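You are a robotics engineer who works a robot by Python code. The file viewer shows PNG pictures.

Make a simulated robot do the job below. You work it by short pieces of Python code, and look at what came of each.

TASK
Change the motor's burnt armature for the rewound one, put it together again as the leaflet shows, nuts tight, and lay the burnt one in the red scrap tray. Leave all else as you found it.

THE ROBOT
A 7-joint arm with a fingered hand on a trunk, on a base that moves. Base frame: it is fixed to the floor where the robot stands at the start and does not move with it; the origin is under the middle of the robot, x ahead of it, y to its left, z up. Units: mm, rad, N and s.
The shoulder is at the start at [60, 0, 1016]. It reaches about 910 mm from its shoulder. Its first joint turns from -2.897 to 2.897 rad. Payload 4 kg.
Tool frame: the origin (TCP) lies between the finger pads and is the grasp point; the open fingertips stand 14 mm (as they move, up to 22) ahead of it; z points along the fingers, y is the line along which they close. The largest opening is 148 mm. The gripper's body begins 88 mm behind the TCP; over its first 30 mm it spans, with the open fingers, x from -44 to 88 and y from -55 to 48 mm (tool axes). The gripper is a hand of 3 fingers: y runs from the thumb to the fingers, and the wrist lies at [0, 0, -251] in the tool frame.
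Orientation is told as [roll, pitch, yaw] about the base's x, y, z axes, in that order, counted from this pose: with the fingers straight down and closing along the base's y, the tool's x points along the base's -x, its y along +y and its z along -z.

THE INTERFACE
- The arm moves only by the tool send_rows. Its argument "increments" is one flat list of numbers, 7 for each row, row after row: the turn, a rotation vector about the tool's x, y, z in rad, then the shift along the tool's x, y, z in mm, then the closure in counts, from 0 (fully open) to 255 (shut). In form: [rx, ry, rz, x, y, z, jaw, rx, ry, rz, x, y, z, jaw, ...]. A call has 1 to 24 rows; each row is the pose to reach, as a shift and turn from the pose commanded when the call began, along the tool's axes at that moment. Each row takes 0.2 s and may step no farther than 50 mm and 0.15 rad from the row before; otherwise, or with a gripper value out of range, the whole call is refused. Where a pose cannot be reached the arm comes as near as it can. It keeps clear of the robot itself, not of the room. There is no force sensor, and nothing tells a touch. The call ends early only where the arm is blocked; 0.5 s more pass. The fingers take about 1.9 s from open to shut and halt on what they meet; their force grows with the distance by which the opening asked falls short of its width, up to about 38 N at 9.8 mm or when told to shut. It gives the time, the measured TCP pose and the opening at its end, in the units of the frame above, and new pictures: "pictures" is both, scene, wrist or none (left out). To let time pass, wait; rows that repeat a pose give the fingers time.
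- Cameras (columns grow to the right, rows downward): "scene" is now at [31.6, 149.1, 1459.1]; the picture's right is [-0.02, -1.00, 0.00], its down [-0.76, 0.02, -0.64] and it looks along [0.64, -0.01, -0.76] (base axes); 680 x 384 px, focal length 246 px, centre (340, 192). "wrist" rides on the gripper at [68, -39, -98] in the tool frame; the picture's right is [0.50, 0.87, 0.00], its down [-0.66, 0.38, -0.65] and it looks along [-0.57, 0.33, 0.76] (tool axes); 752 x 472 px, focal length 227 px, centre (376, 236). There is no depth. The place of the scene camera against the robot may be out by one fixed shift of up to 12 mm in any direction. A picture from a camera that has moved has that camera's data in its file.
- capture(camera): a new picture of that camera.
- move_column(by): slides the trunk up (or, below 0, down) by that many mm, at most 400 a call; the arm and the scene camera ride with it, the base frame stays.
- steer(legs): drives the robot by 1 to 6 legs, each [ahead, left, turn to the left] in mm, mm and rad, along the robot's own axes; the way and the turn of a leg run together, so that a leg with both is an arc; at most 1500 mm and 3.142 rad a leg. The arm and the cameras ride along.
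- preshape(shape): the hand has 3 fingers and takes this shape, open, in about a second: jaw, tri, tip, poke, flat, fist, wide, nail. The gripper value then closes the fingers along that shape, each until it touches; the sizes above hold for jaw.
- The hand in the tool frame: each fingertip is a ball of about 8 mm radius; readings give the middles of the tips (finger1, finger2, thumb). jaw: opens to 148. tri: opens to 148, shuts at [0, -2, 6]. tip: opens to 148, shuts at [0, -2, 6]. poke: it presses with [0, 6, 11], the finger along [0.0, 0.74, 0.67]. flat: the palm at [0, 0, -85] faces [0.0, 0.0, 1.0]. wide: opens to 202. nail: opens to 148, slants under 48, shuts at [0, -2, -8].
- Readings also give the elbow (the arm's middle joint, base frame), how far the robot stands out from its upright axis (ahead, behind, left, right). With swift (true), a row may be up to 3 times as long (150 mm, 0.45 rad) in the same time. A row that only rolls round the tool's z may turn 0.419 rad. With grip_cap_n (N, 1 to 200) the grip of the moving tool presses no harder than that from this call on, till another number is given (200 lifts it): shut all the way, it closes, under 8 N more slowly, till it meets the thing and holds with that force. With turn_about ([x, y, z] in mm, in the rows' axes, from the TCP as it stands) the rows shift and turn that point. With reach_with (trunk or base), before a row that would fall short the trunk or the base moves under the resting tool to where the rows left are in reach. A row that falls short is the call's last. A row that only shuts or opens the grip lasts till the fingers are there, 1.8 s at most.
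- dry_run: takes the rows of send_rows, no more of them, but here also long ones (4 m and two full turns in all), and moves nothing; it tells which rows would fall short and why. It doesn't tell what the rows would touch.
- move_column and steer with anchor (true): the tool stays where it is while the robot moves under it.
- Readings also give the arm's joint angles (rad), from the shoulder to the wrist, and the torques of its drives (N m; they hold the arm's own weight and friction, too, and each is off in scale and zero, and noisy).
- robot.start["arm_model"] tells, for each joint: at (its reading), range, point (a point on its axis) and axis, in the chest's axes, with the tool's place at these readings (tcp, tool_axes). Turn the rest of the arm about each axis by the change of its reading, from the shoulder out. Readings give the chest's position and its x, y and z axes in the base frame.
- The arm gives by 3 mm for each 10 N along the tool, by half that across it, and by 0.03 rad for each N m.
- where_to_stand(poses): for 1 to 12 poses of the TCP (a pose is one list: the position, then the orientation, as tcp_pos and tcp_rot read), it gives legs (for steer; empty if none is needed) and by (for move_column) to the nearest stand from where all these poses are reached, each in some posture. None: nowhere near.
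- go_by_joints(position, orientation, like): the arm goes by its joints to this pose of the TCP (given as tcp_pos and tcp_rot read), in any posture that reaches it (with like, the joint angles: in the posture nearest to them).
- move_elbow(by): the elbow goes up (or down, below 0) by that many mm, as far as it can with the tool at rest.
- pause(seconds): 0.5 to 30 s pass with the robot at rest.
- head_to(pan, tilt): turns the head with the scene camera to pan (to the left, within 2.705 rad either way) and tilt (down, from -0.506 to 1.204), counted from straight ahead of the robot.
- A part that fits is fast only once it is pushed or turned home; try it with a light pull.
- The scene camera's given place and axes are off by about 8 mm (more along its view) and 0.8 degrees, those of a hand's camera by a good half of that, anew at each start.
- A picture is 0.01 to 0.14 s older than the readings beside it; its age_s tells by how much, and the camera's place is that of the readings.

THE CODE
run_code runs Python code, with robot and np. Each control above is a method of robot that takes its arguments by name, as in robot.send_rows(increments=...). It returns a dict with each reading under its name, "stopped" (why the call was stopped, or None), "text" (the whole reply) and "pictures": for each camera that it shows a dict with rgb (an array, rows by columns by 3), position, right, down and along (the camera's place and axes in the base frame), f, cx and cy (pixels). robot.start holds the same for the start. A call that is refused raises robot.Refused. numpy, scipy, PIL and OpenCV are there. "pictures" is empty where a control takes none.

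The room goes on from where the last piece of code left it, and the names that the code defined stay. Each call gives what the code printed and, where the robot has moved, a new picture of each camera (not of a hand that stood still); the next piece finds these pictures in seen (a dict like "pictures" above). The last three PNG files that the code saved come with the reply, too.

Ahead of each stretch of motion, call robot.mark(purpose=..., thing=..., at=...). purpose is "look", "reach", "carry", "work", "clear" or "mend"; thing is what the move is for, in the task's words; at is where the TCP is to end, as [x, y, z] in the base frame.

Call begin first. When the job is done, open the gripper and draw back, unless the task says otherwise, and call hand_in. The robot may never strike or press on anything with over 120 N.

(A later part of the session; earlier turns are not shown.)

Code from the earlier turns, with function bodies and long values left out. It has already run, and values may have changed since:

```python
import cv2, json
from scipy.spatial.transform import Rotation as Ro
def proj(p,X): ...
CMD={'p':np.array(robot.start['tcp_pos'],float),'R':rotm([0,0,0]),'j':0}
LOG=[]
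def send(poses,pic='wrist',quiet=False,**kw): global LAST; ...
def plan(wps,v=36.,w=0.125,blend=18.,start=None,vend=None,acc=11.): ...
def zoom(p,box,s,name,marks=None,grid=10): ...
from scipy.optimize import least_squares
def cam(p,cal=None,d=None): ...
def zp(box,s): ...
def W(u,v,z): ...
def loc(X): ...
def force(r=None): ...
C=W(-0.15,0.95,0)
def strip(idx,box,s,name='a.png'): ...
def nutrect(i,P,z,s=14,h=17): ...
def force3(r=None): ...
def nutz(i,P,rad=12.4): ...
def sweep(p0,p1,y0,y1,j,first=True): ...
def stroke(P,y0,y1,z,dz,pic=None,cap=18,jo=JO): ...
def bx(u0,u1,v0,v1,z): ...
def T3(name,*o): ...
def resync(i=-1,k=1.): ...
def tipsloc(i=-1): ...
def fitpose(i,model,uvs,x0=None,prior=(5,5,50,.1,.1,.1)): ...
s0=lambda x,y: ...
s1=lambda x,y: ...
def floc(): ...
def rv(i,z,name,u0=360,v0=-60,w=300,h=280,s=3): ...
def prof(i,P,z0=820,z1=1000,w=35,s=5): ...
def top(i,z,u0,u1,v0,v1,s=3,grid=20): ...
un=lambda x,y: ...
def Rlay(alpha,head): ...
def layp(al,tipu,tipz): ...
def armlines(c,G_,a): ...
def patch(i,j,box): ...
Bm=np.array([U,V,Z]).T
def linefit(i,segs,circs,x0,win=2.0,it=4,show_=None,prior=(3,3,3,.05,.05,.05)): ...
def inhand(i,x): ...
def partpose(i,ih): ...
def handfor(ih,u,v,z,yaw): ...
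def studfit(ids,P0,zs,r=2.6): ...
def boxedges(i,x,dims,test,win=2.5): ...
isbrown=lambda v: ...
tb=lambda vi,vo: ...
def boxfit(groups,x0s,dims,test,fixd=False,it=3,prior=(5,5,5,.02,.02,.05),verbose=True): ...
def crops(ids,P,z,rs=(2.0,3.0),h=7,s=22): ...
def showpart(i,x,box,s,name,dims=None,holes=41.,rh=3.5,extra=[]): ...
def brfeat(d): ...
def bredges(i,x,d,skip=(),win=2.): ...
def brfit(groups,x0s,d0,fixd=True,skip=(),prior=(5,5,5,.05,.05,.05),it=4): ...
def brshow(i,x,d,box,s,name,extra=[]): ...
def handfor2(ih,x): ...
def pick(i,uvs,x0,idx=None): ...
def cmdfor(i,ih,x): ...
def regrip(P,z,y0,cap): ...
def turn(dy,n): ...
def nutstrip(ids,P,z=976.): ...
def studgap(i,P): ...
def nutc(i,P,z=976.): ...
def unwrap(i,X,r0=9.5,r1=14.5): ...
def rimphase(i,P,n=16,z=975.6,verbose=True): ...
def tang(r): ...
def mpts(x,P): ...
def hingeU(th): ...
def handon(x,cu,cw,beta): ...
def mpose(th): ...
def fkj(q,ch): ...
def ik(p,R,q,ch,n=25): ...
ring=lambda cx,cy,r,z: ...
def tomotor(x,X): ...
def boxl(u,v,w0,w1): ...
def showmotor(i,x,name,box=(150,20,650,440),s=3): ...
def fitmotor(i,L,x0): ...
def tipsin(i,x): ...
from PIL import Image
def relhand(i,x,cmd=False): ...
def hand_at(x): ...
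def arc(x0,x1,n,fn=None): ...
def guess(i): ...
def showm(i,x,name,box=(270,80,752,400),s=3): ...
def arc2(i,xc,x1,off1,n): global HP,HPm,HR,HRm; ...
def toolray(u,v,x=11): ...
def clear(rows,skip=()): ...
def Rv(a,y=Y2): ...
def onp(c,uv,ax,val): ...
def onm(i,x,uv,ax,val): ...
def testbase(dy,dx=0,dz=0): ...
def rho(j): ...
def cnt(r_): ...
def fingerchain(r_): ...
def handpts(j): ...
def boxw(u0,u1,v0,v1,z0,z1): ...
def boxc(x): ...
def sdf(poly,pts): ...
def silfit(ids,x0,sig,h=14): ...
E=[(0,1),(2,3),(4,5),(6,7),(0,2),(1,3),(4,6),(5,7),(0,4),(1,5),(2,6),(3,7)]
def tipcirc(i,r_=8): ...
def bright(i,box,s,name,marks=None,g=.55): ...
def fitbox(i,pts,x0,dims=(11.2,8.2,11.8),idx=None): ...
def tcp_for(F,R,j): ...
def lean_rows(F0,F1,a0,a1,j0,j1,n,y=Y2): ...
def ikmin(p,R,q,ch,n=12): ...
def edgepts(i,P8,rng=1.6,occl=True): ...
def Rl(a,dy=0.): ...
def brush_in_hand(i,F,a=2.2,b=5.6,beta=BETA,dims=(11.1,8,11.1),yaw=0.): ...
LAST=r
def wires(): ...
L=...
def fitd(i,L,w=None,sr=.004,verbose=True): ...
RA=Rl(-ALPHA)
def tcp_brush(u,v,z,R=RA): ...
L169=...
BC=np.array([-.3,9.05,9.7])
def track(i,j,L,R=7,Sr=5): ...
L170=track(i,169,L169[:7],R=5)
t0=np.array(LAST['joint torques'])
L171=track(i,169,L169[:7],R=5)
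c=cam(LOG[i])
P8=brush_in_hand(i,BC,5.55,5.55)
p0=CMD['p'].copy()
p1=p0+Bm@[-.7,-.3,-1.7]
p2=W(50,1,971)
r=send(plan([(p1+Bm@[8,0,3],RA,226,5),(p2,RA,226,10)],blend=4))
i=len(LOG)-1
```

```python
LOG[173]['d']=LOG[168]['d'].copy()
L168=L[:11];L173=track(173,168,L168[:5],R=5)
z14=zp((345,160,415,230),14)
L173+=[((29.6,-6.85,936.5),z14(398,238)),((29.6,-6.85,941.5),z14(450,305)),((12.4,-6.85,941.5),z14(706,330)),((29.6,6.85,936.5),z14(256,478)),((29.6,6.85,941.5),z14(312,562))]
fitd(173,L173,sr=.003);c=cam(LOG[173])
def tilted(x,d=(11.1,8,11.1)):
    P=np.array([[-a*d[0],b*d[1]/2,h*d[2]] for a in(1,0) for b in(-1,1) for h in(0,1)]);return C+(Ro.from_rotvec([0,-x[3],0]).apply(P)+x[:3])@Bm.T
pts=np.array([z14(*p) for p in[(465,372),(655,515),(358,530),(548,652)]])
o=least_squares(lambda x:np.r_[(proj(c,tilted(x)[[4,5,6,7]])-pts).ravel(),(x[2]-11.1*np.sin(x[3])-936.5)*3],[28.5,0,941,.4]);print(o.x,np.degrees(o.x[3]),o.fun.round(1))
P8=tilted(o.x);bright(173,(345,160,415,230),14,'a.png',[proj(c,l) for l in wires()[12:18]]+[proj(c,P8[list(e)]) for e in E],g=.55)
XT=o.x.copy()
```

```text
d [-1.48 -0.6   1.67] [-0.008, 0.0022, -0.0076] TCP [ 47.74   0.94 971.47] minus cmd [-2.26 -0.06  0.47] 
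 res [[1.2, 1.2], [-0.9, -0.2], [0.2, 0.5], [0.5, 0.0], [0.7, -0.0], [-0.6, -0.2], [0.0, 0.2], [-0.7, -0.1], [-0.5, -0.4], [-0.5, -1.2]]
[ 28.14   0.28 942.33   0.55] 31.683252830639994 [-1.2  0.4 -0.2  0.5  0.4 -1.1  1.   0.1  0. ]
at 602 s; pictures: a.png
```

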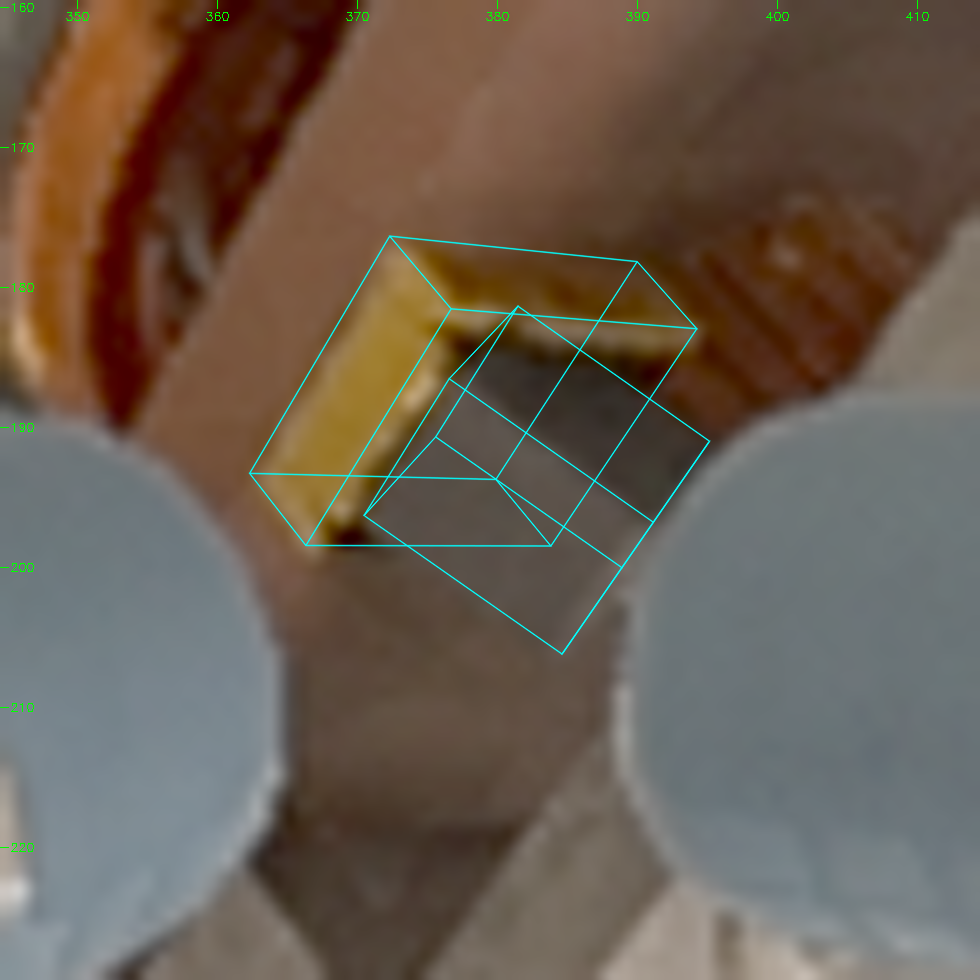

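```python
T2=np.array([-13.2,8.2,5.8]);off=np.array([-2.9,-.8,.1])
def tcp_f2(u,v,z): return W(u,v,z)-RA@T2-Bm@off
rows=plan([(tcp_f2(42,.3,955),RA,226,8),(tcp_f2(35,.3,950),RA,226,5)],blend=4);print(clear(rows[-1:]))
robot.mark(purpose='mend',thing='brush',at=[float(t) for t in tcp_f2(31,.3,949.8)])
r=send(rows);i=len(LOG)-1;LOG[i]['d']=LOG[169]['d'].copy();c=cam(LOG[i]);P8=tilted(XT)
bright(i,(325,100,535,290),6,'a.png',[proj(c,l) for l in wires()[:18]],g=.6)
bright(i,(345,195,415,265),14,'b.png',[proj(c,P8[list(e)]) for e in E[2:4]+E[6:8]]+tipcirc(i)[1:2],g=.5)
```

```text
{'foot': (81.8, 0), 'body': (15.4, 0), 'plate': (7.5, 0), 'caps': (0.9, 0), 'brk': (9.9, 0), 'shaft': (27.7, 0), 'nutR': (18.7, 0), 'studL': (40.7, 0), 'capac': (83.7, 0), 'peg': (110.0, 0), 'bearing': (117.3, 0), 'mat': (100.5, 0), 'fan': (212.5, 0), 'nutL': (164.4, 0), 'leaf': (7.8, 0)}
t 603.6 pos [478.6, 180.2, 948.7] rot [0.664, 0.001, 1.89] w 16.9 stop None 
 cmd [478.46 179.05 949.42] [0.663, 0.0, 1.89] 226.0 tips [[13.9, 8.7, 5.7], [-13.0, 8.3, 5.8], [0.9, -17.0, 6.5]] 
 q [0.002, 1.138, 0.902, 1.025, -0.543, 1.908, -2.683] tau [0.18, -18.19, 4.37, -4.15, 0.25, 0.59, 0.04]
 pic 174
at 604 s; pictures: scene, wrist, a.png, b.png
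```

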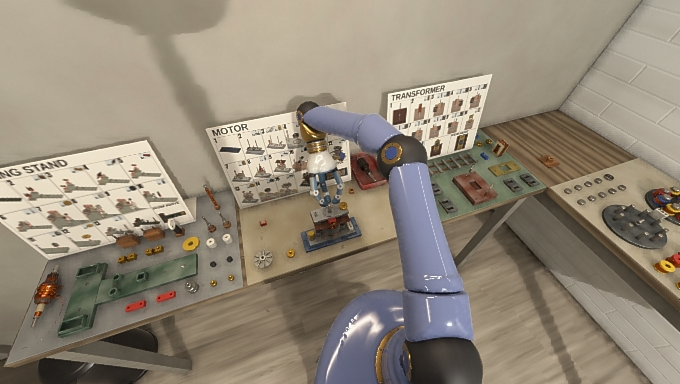

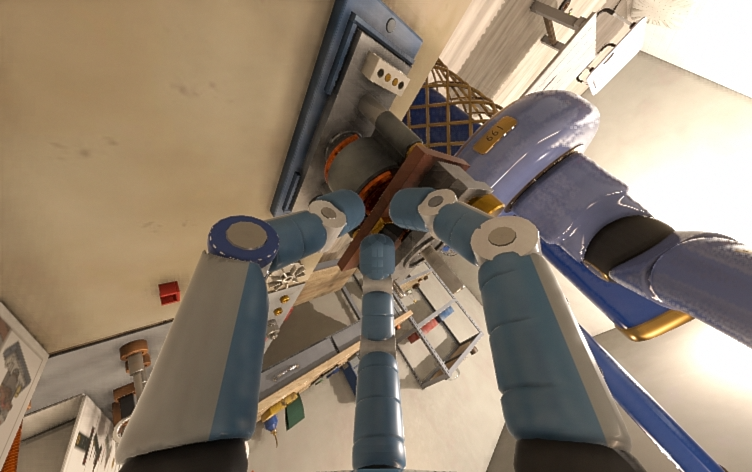

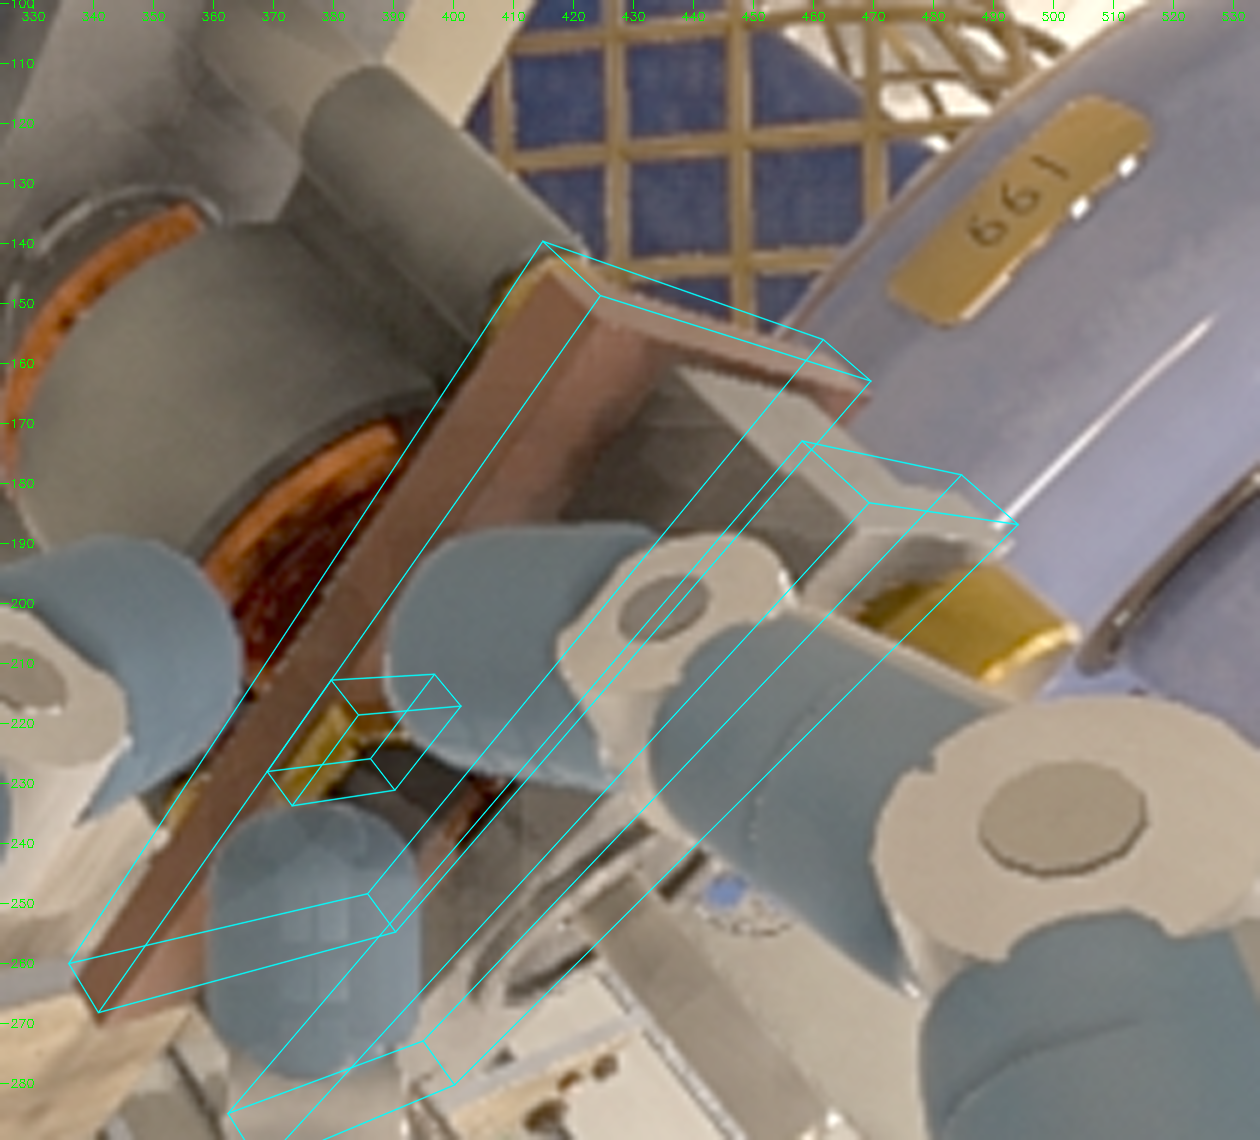

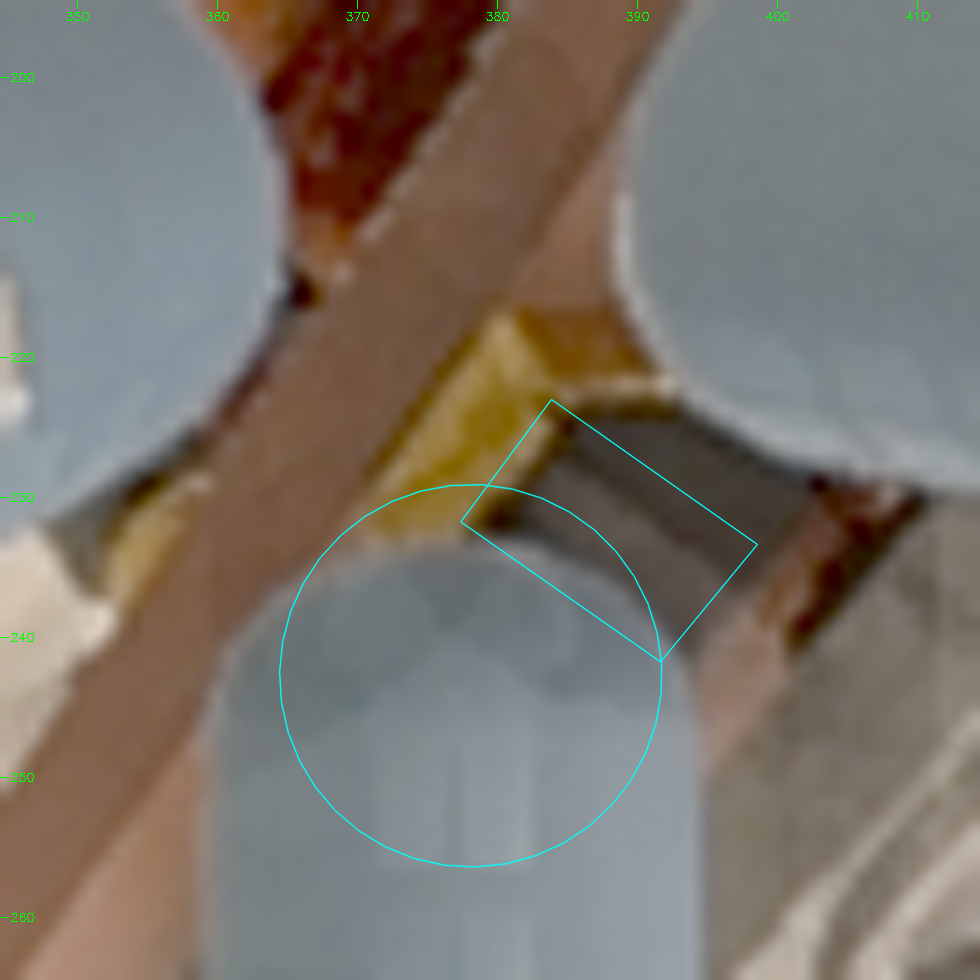

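```python
z6=zp((325,100,535,290),6);z14b=zp((345,195,415,265),14)
L174=[((29.6,-51.56,928.6),z6(545,263)),((29.6,-51.56,936.5),z6(603,322)),((-29.6,-51.56,936.5),z6(871,398)),((20.4,-51.9,962.5),z6(868,528)),((29.6,51.56,928.6),z6(72,980)),((29.6,51.56,936.5),z6(103,1026)),((29.6,-6.85,936.5),z14b(505,305)),((29.6,-6.85,941.5),z14b(560,385))]
fitd(174,L174,sr=.004);print(tipsloc(174))
c=cam(LOG[174]);c3=cam(LOG[173]);c2=None
pts4=np.array([z14b(*p) for p in[(565,445),(748,585),(812,490)]])
o=least_squares(lambda x:np.r_[(proj(c3,tilted(x)[[4,5,6,7]])-pts).ravel(),(proj(c,tilted(x)[[4,5,1]])-pts4).ravel()*[1,1,1,1,.3,.3]],XT);print(o.x,np.degrees(o.x[3]),o.fun.round(1))
P8=tilted(o.x);print(np.round([loc(p) for p in P8],1).tolist());bright(174,(360,205,420,265),16,'b.png',[proj(c,l) for l in wires()[12:18]]+[proj(c,P8[list(e)]) for e in E],g=.5);bright(174,(360,205,420,265),16,'a.png',g=.45)
```

```text
d [-1.42 -1.09  1.  ] [-0.0043, 0.0016, -0.0026] TCP [ 47.01 -12.14 949.7 ] minus cmd [-0.93 -0.04  0.28] 
 res [[0.2, 0.5], [0.1, -0.1], [0.2, 0.0], [-0.1, -0.2], [-0.1, -0.4], [-0.3, 0.2], [-0.4, -0.1], [0.2, -0.0]]
[[ 36.61 -26.01 950.66]
 [ 36.93   0.88 950.19]
 [ 56.36 -13.15 934.09]]
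[ 26.79   1.05 941.41   0.51] 29.506686904102224 [-1.1  0.5 -0.4  0.7  0.5 -1.1  0.7  0.2 -0.5 -0.4  0.8  0.1  0.1 -0.3]
[[17.1, -3.0, 935.9], [11.7, -3.0, 945.6], [17.1, 5.0, 935.9], [11.7, 5.0, 945.6], [26.8, -3.0, 941.4], [21.3, -3.0, 951.1], [26.8, 5.0, 941.4], [21.3, 5.0, 951.1]]
at 604 s; pictures: b.png, a.png
```

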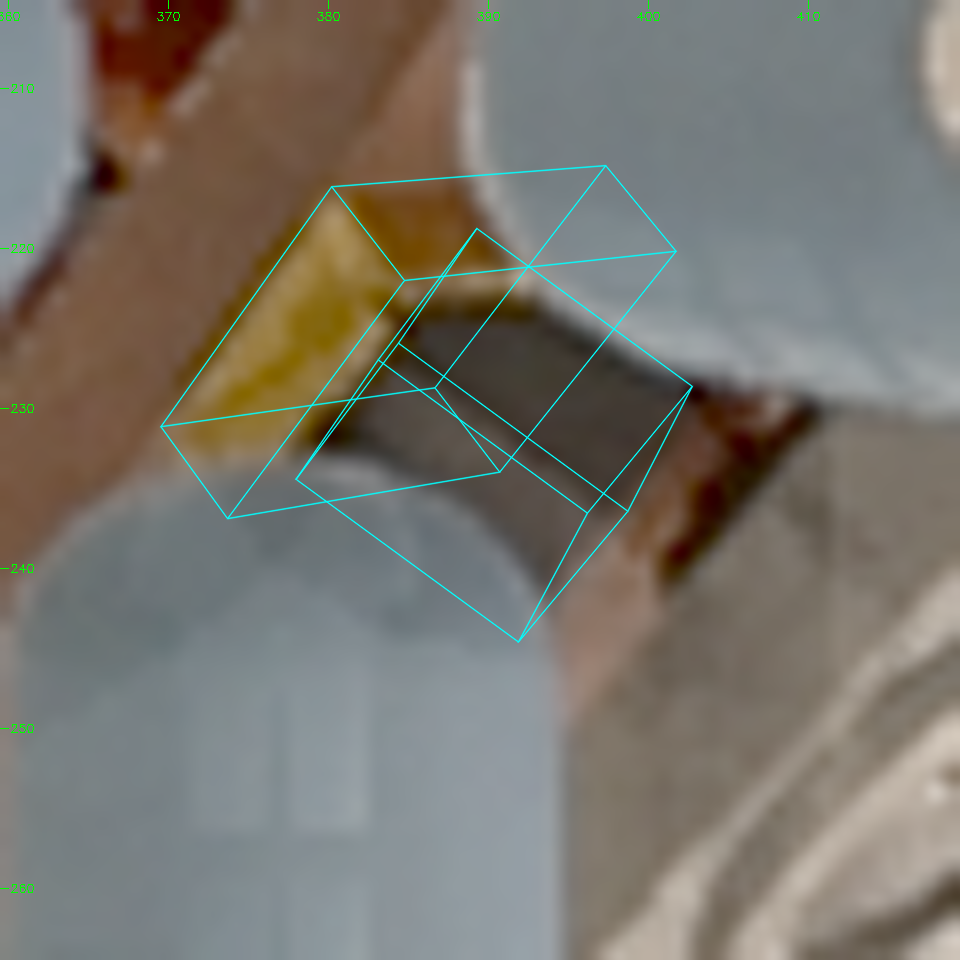

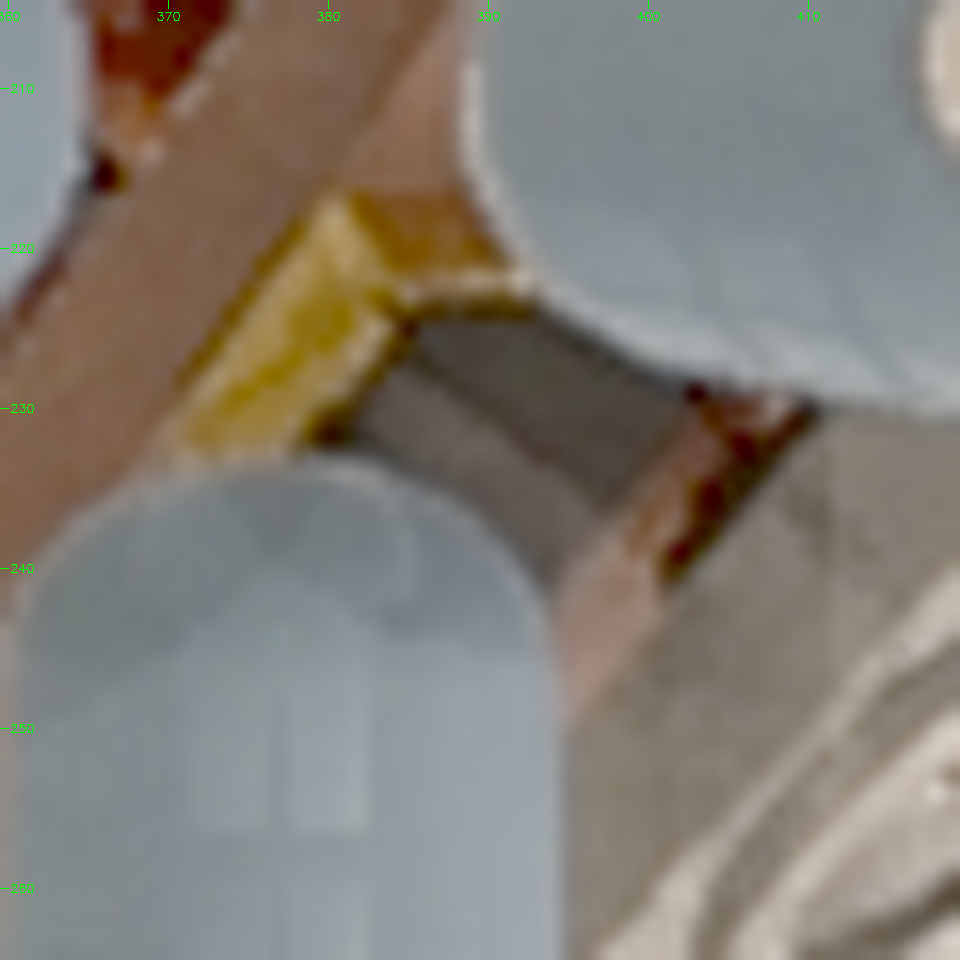

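```python
def enh(i,box,s,lo,hi,marks=None):
    B=dict(LOG[i]);B['rgb']=(255*np.clip((B['rgb'].astype(float)-lo)/(hi-lo),0,1)**.75).astype(np.uint8);zoom(B,box,s,'t.png',marks,grid=10);return np.array(Image.open('t.png'))
Image.fromarray(np.hstack([enh(173,(358,170,402,214),18,0,70),enh(174,(365,208,409,252),18,0,70)])).save('a.png')
Image.fromarray(np.hstack([enh(172,(360,196,404,240),18,0,70),enh(168,(354,168,398,212),18,0,130)])).save('b.png')
Image.fromarray(np.hstack([enh(143,(372,262,408,298),22,0,200),enh(80,(382,168,420,206),21,0,150)[:792]])).save('c.png')
```

```text
at 604 s; pictures: b.png, t.png, c.png
```

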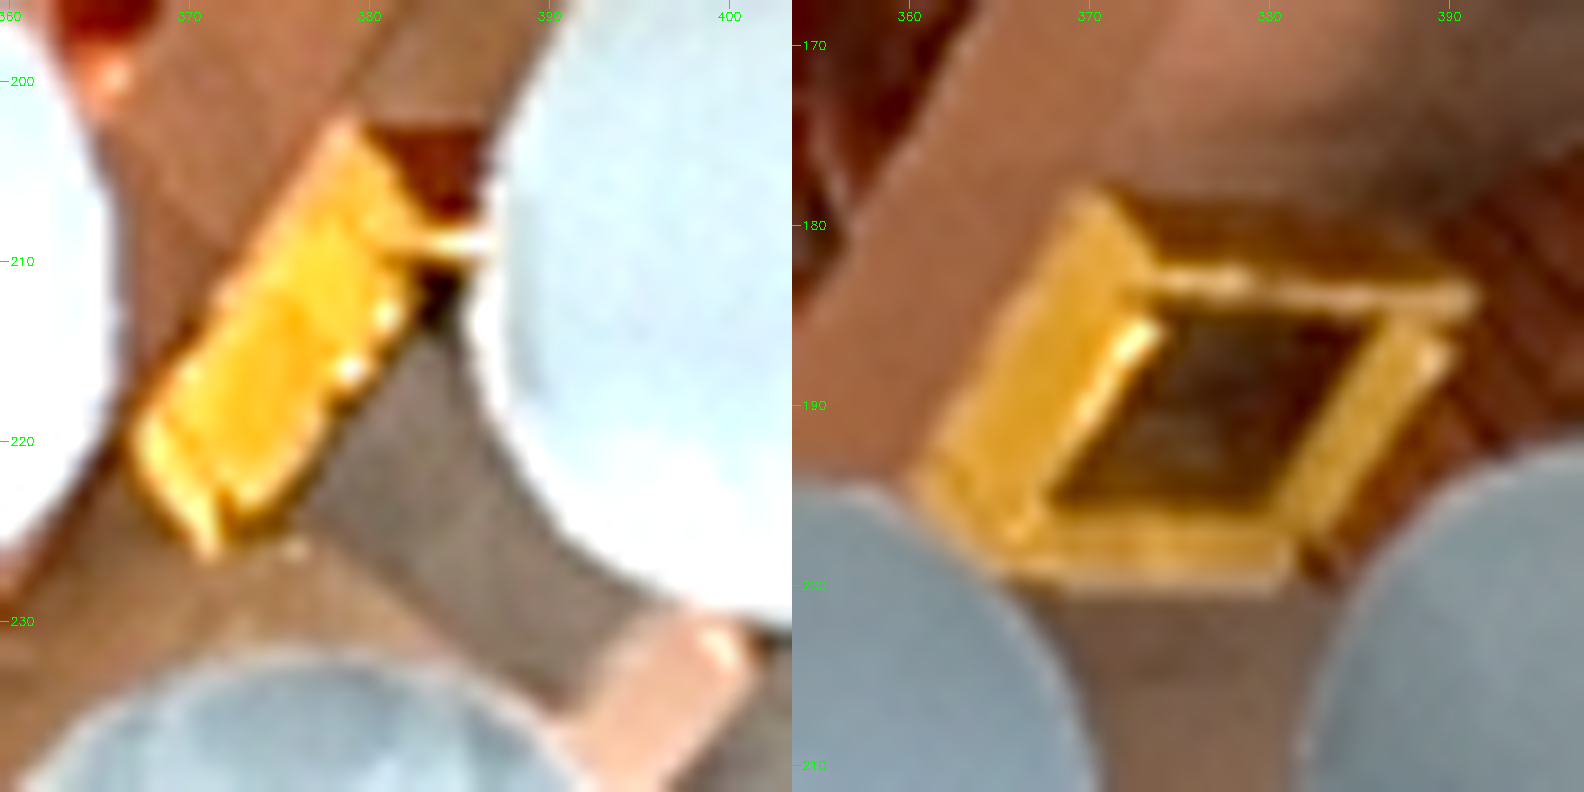

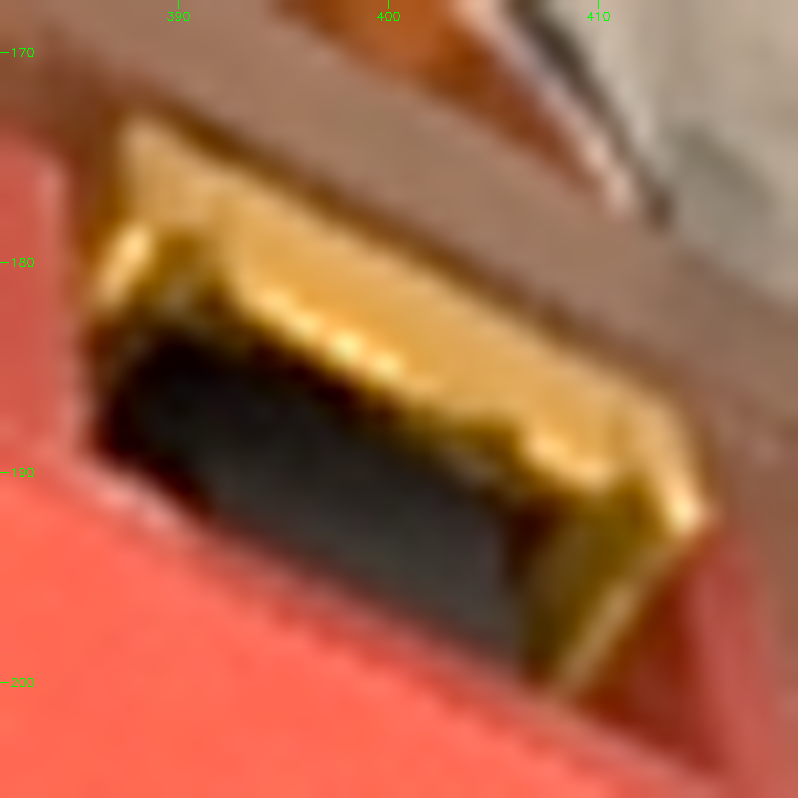

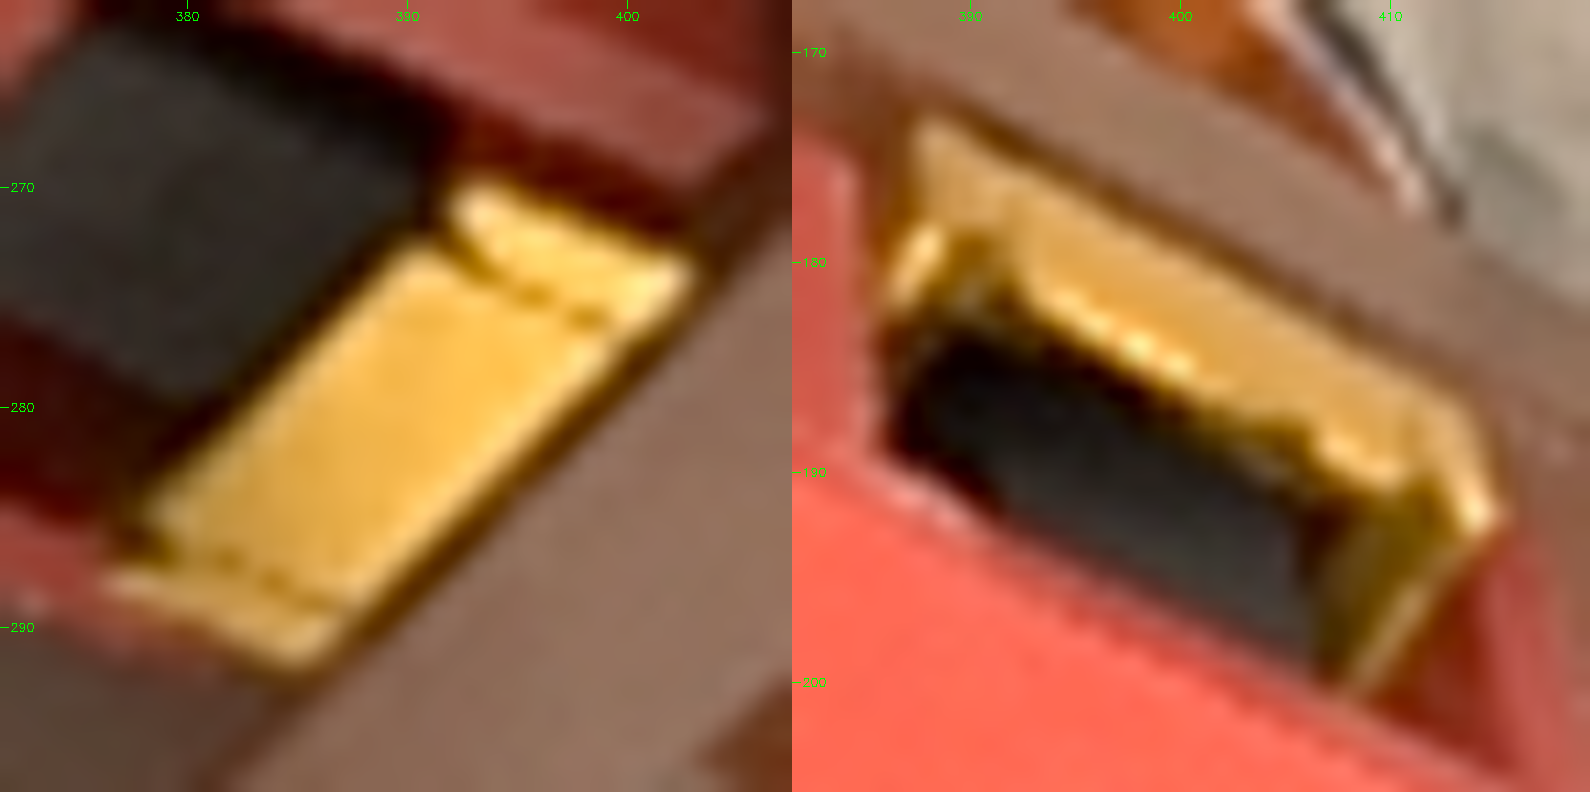

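```python
A1=enh(173,(360,172,402,214),24,10,60);A2=enh(174,(370,212,412,254),24,5,60)
Image.fromarray(A1).save('a.png');Image.fromarray(A2).save('b.png')
bright(172,(320,100,520,290),6,'c.png',g=.6)
```

```text
at 604 s; pictures: a.png, b.png, c.png
```

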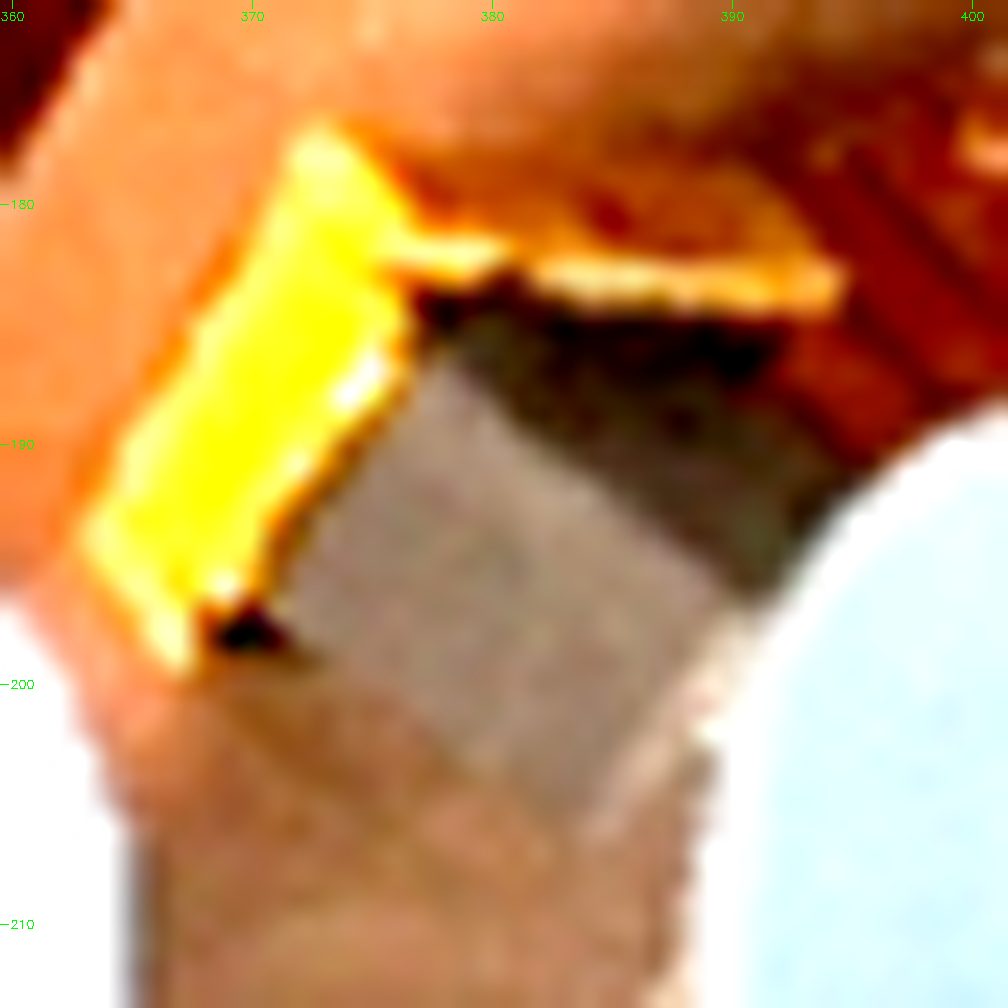

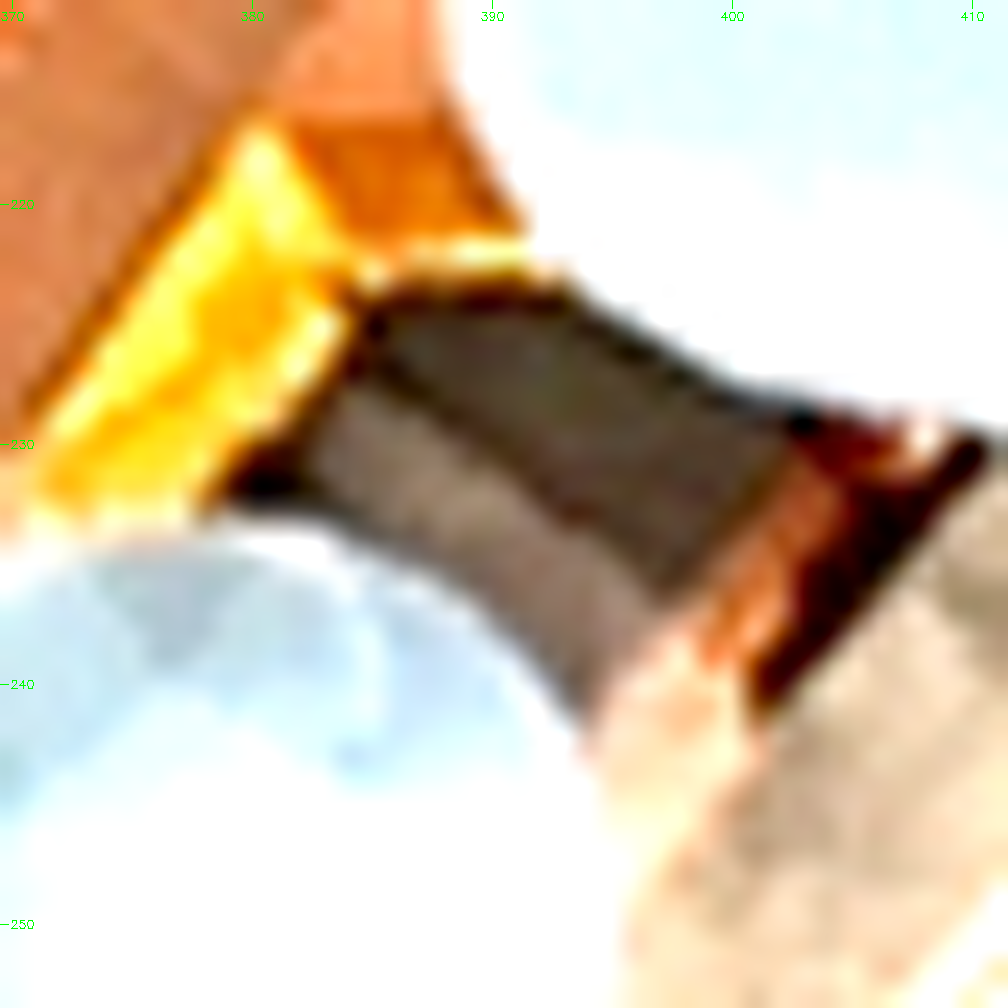

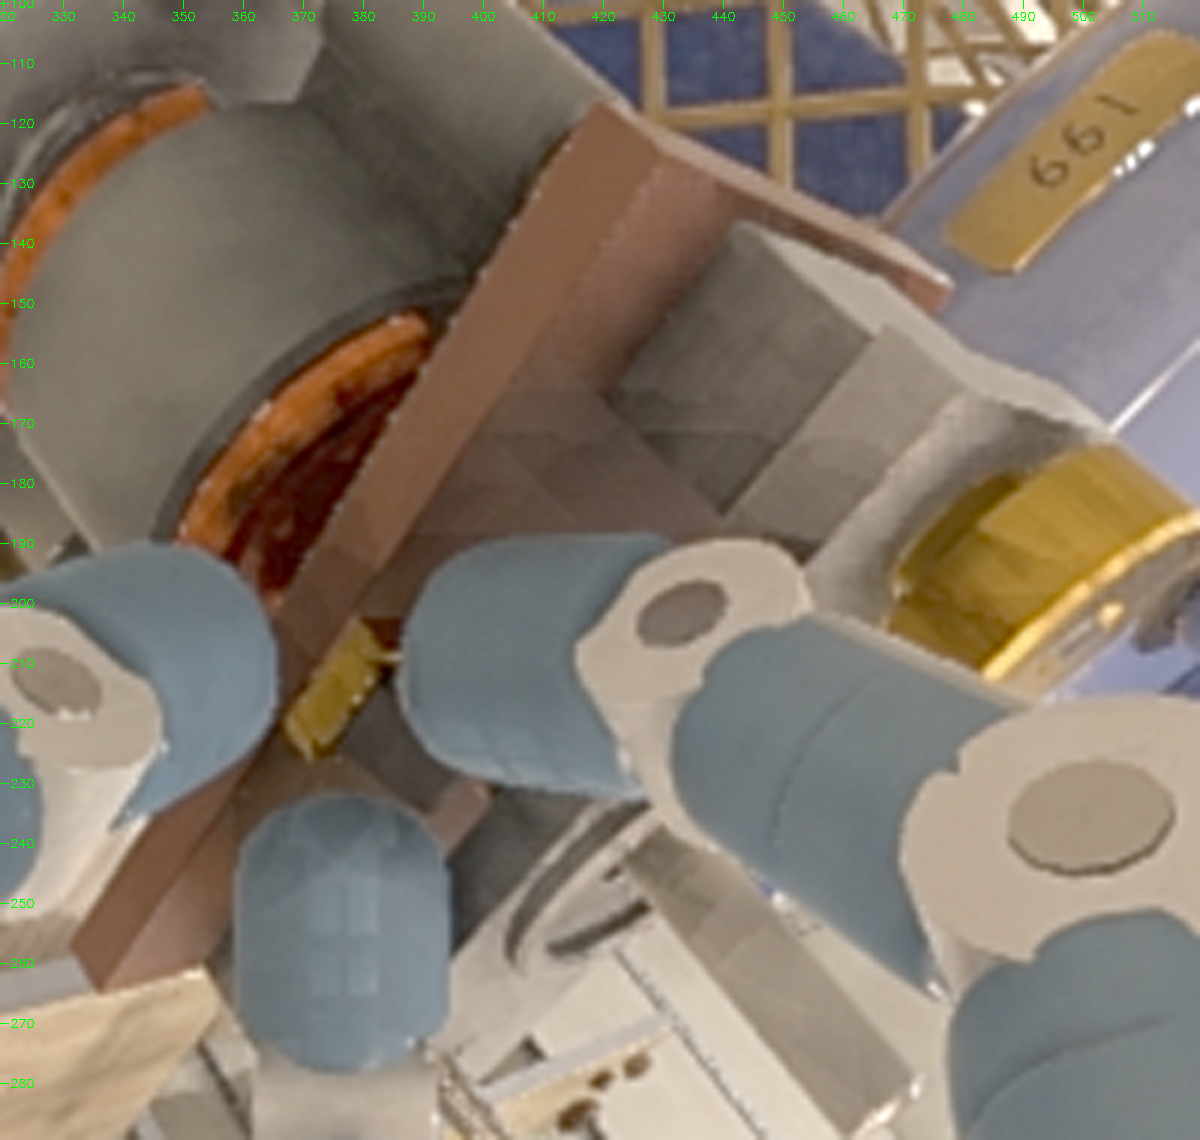

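```python
z6=zp((320,100,520,290),6);z18=zp((360,196,404,240),18)
L172=[((29.6,-51.56,928.6),z6(605,98)),((29.6,-51.56,936.5),z6(668,155)),((-29.6,-51.56,936.5),z6(953,290)),((29.6,51.56,928.6),z6(70,945)),((29.6,51.56,936.5),z6(103,995)),((20.4,-51.9,954.5),z6(885,325)),((20.4,-51.9,962.5),z6(962,392)),((29.6,-6.85,936.5),z18(350,118)),((29.6,6.85,936.5),z18(130,435)),((29.6,6.85,941.5),z18(210,565))]
fitd(172,L172,sr=.004);print(tipsloc(172))
za=zp((360,172,402,214),24);zb=zp((370,212,412,254),24)
OB=[(173,(4,5),[za(445,355),za(580,465),za(735,600)]),(173,(6,7),[za(265,610),za(570,835)]),(173,(5,7),[za(740,610),za(580,830)]),(173,(0,1),[za(775,370),za(850,455)]),
(174,(4,5),[zb(360,370),zb(520,490),zb(665,605)]),(174,(5,7),[zb(660,610),zb(590,720)]),(174,(1,5),[zb(790,450),zb(680,590)]),(174,(0,1),[zb(795,435)]),
(172,(6,7),[z18(310,505),z18(450,620),z18(560,715)]),(172,(5,7),[z18(560,715),z18(640,620)]),(172,(4,5),[z18(430,325)])]
def pose8(x,d=(11.1,8,11.1)):
    P=np.array([[a*d[0]/2,b*d[1]/2,h*d[2]/2] for a in(-1,1) for b in(-1,1) for h in(-1,1)]);return C+(Ro.from_rotvec(x[3:6]).apply(P)+x[:3])@Bm.T
def resb(x):
    P8=pose8(x);o_=[]
    for i,e,pts_ in OB:
        a,b=proj(cam(LOG[i]),P8[list(e)]);t=(b-a)/np.linalg.norm(b-a);o_+=[np.cross(t,np.array(p)-a) for p in pts_]
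    return np.r_[o_,x[1]*.8]
o=least_squares(resb,[19.5,0,944,0,-.5,0]);print(o.x.round(2),np.degrees(o.x[3:]).round(1),o.fun.round(1))
P8=pose8(o.x);print(np.round([loc(p) for p in P8],1).tolist())
Image.fromarray(np.hstack([enh(i,b,18,0,80,[proj(cam(LOG[i]),P8[list(e)]) for e in E]) for i,b in[(173,(358,170,402,214)),(174,(366,208,410,252))]])).save('a.png')
```

```text
d [-1.67 -0.08  1.01] [-0.006, 0.0004, -0.002] TCP [ 35.91   0.03 949.01] minus cmd [-1.75 -0.37  0.69] 
 res [[-1.4, 0.4], [-0.7, 0.7], [-0.1, 0.7], [-0.1, -0.9], [-0.3, -0.3], [0.9, -0.4], [1.4, -0.1], [-0.3, 0.2], [0.1, 0.2], [0.3, -0.8]]
[[ 27.95 -12.65 949.32]
 [ 26.6   13.36 950.16]
 [ 45.28  -0.96 933.41]]
[ 21.73  -0.5  944.7   -0.01  -0.45   0.03] [ -0.6 -25.6   1.8] [-0.8 -0.7 -0.2  0.8  0.4 -0.7 -0.4 -1.  -0.2  0.5  0.3  0.3  0.7 -0.1
  0.1  0.5  0.7 -0.3 -0.1  0.2  0.  -0.1 -0.  -0.4]
[[19.2, -4.7, 937.4], [14.4, -4.7, 947.4], [19.0, 3.3, 937.2], [14.2, 3.3, 947.2], [29.2, -4.3, 942.2], [24.4, -4.3, 952.2], [29.0, 3.7, 942.0], [24.2, 3.7, 952.0]]
at 604 s; pictures: t.png, a.png
```

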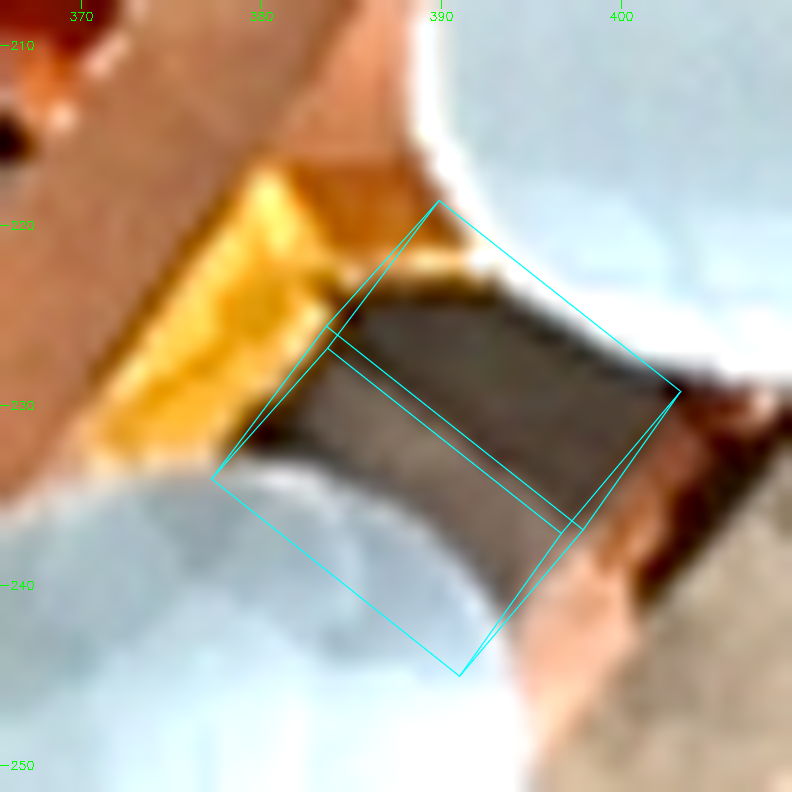

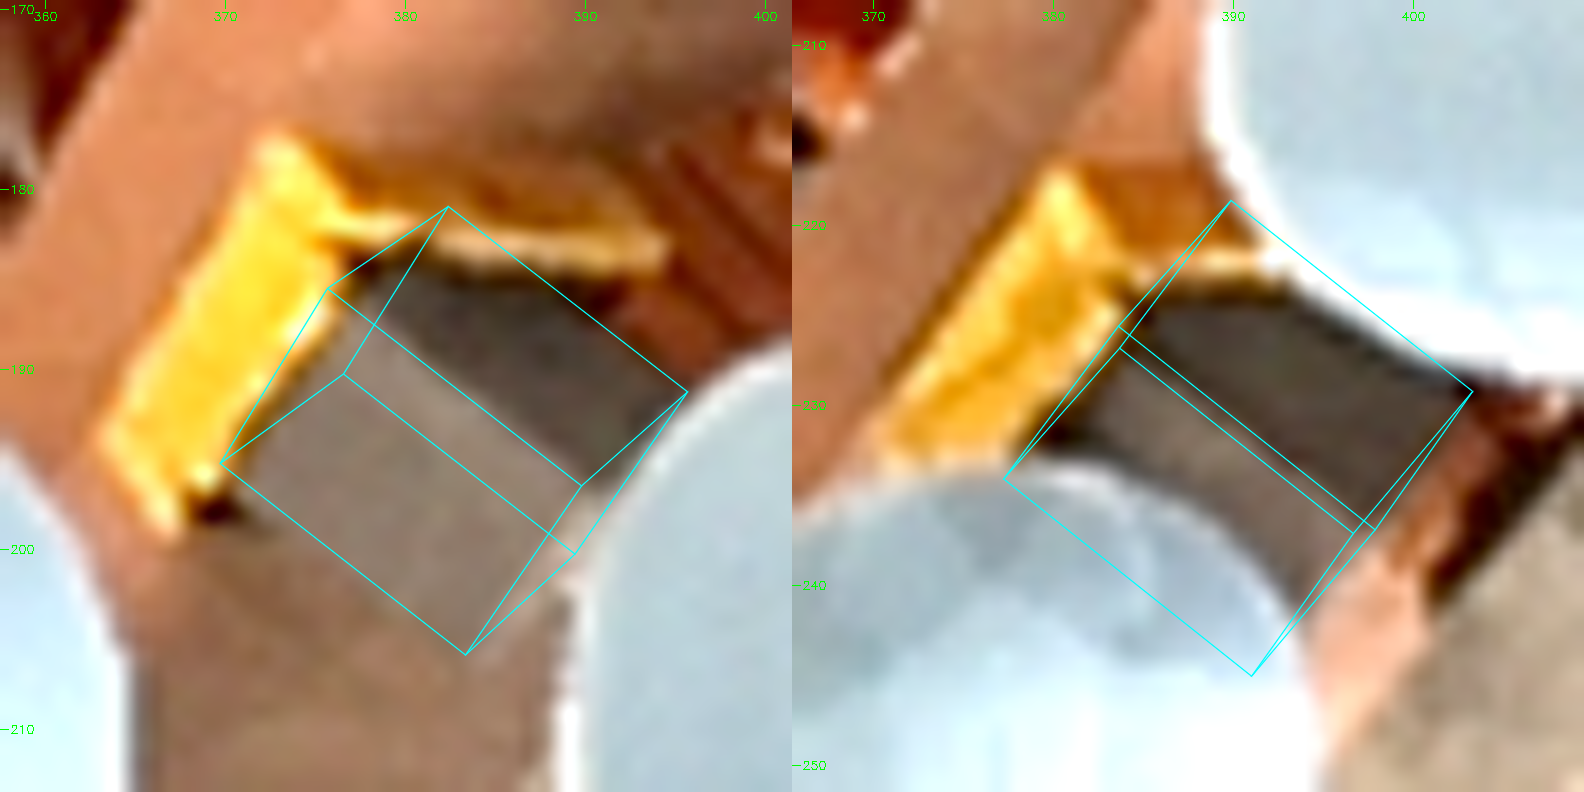

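```python
p0=CMD['p'].copy();p1=p0+Bm@[-5.0,-.5,-.6]
r=send([(p0+(p1-p0)*s,RA,226) for s in(.35,.6,.8,1)]);i=len(LOG)-1;LOG[i]['d']=LOG[174]['d'].copy()
Lk=track(i,174,L174,R=5);fitd(i,Lk,sr=.003);print(tipsloc(i));c=cam(LOG[i])
PS=boxc([21.2,0,0,11.1,8,11.1])+[0,0,936.5-826.3]
Image.fromarray(np.hstack([enh(i,(358,205,412,259),14,0,80),enh(i,(358,205,412,259),14,0,80,[proj(c,PS[list(e)]) for e in E])])).save('a.png')
```

```text
t 604.7 pos [473.1, 178.0, 947.6] rot [0.664, 0.001, 1.89] w 16.9 stop None 
 cmd [473.87 177.01 948.82] [0.663, 0.0, 1.89] 226 tips [[13.9, 8.7, 5.7], [-13.0, 8.3, 5.8], [0.9, -17.0, 6.5]] 
 q [0.017, 1.124, 0.906, 1.066, -0.536, 1.887, -2.672] tau [0.42, -18.03, 4.64, -4.03, 0.31, 0.54, 0.05]
 pic 175
 d [-0.73 -1.03  1.33] [-0.0027, -0.0012, -0.0021] TCP [ 41.79 -12.45 948.93] minus cmd [-1.14  0.15  0.11] 
 res [[-0.1, 0.0], [0.4, 0.2], [-0.2, -0.1], [0.1, 0.1], [0.0, -0.4], [-0.4, 0.1], [-0.3, -0.2], [0.3, 0.1]]
[[ 31.4  -26.32 949.84]
 [ 31.7    0.57 949.41]
 [ 51.19 -13.42 933.35]]
at 605 s; pictures: scene, wrist, t.png, a.png
```

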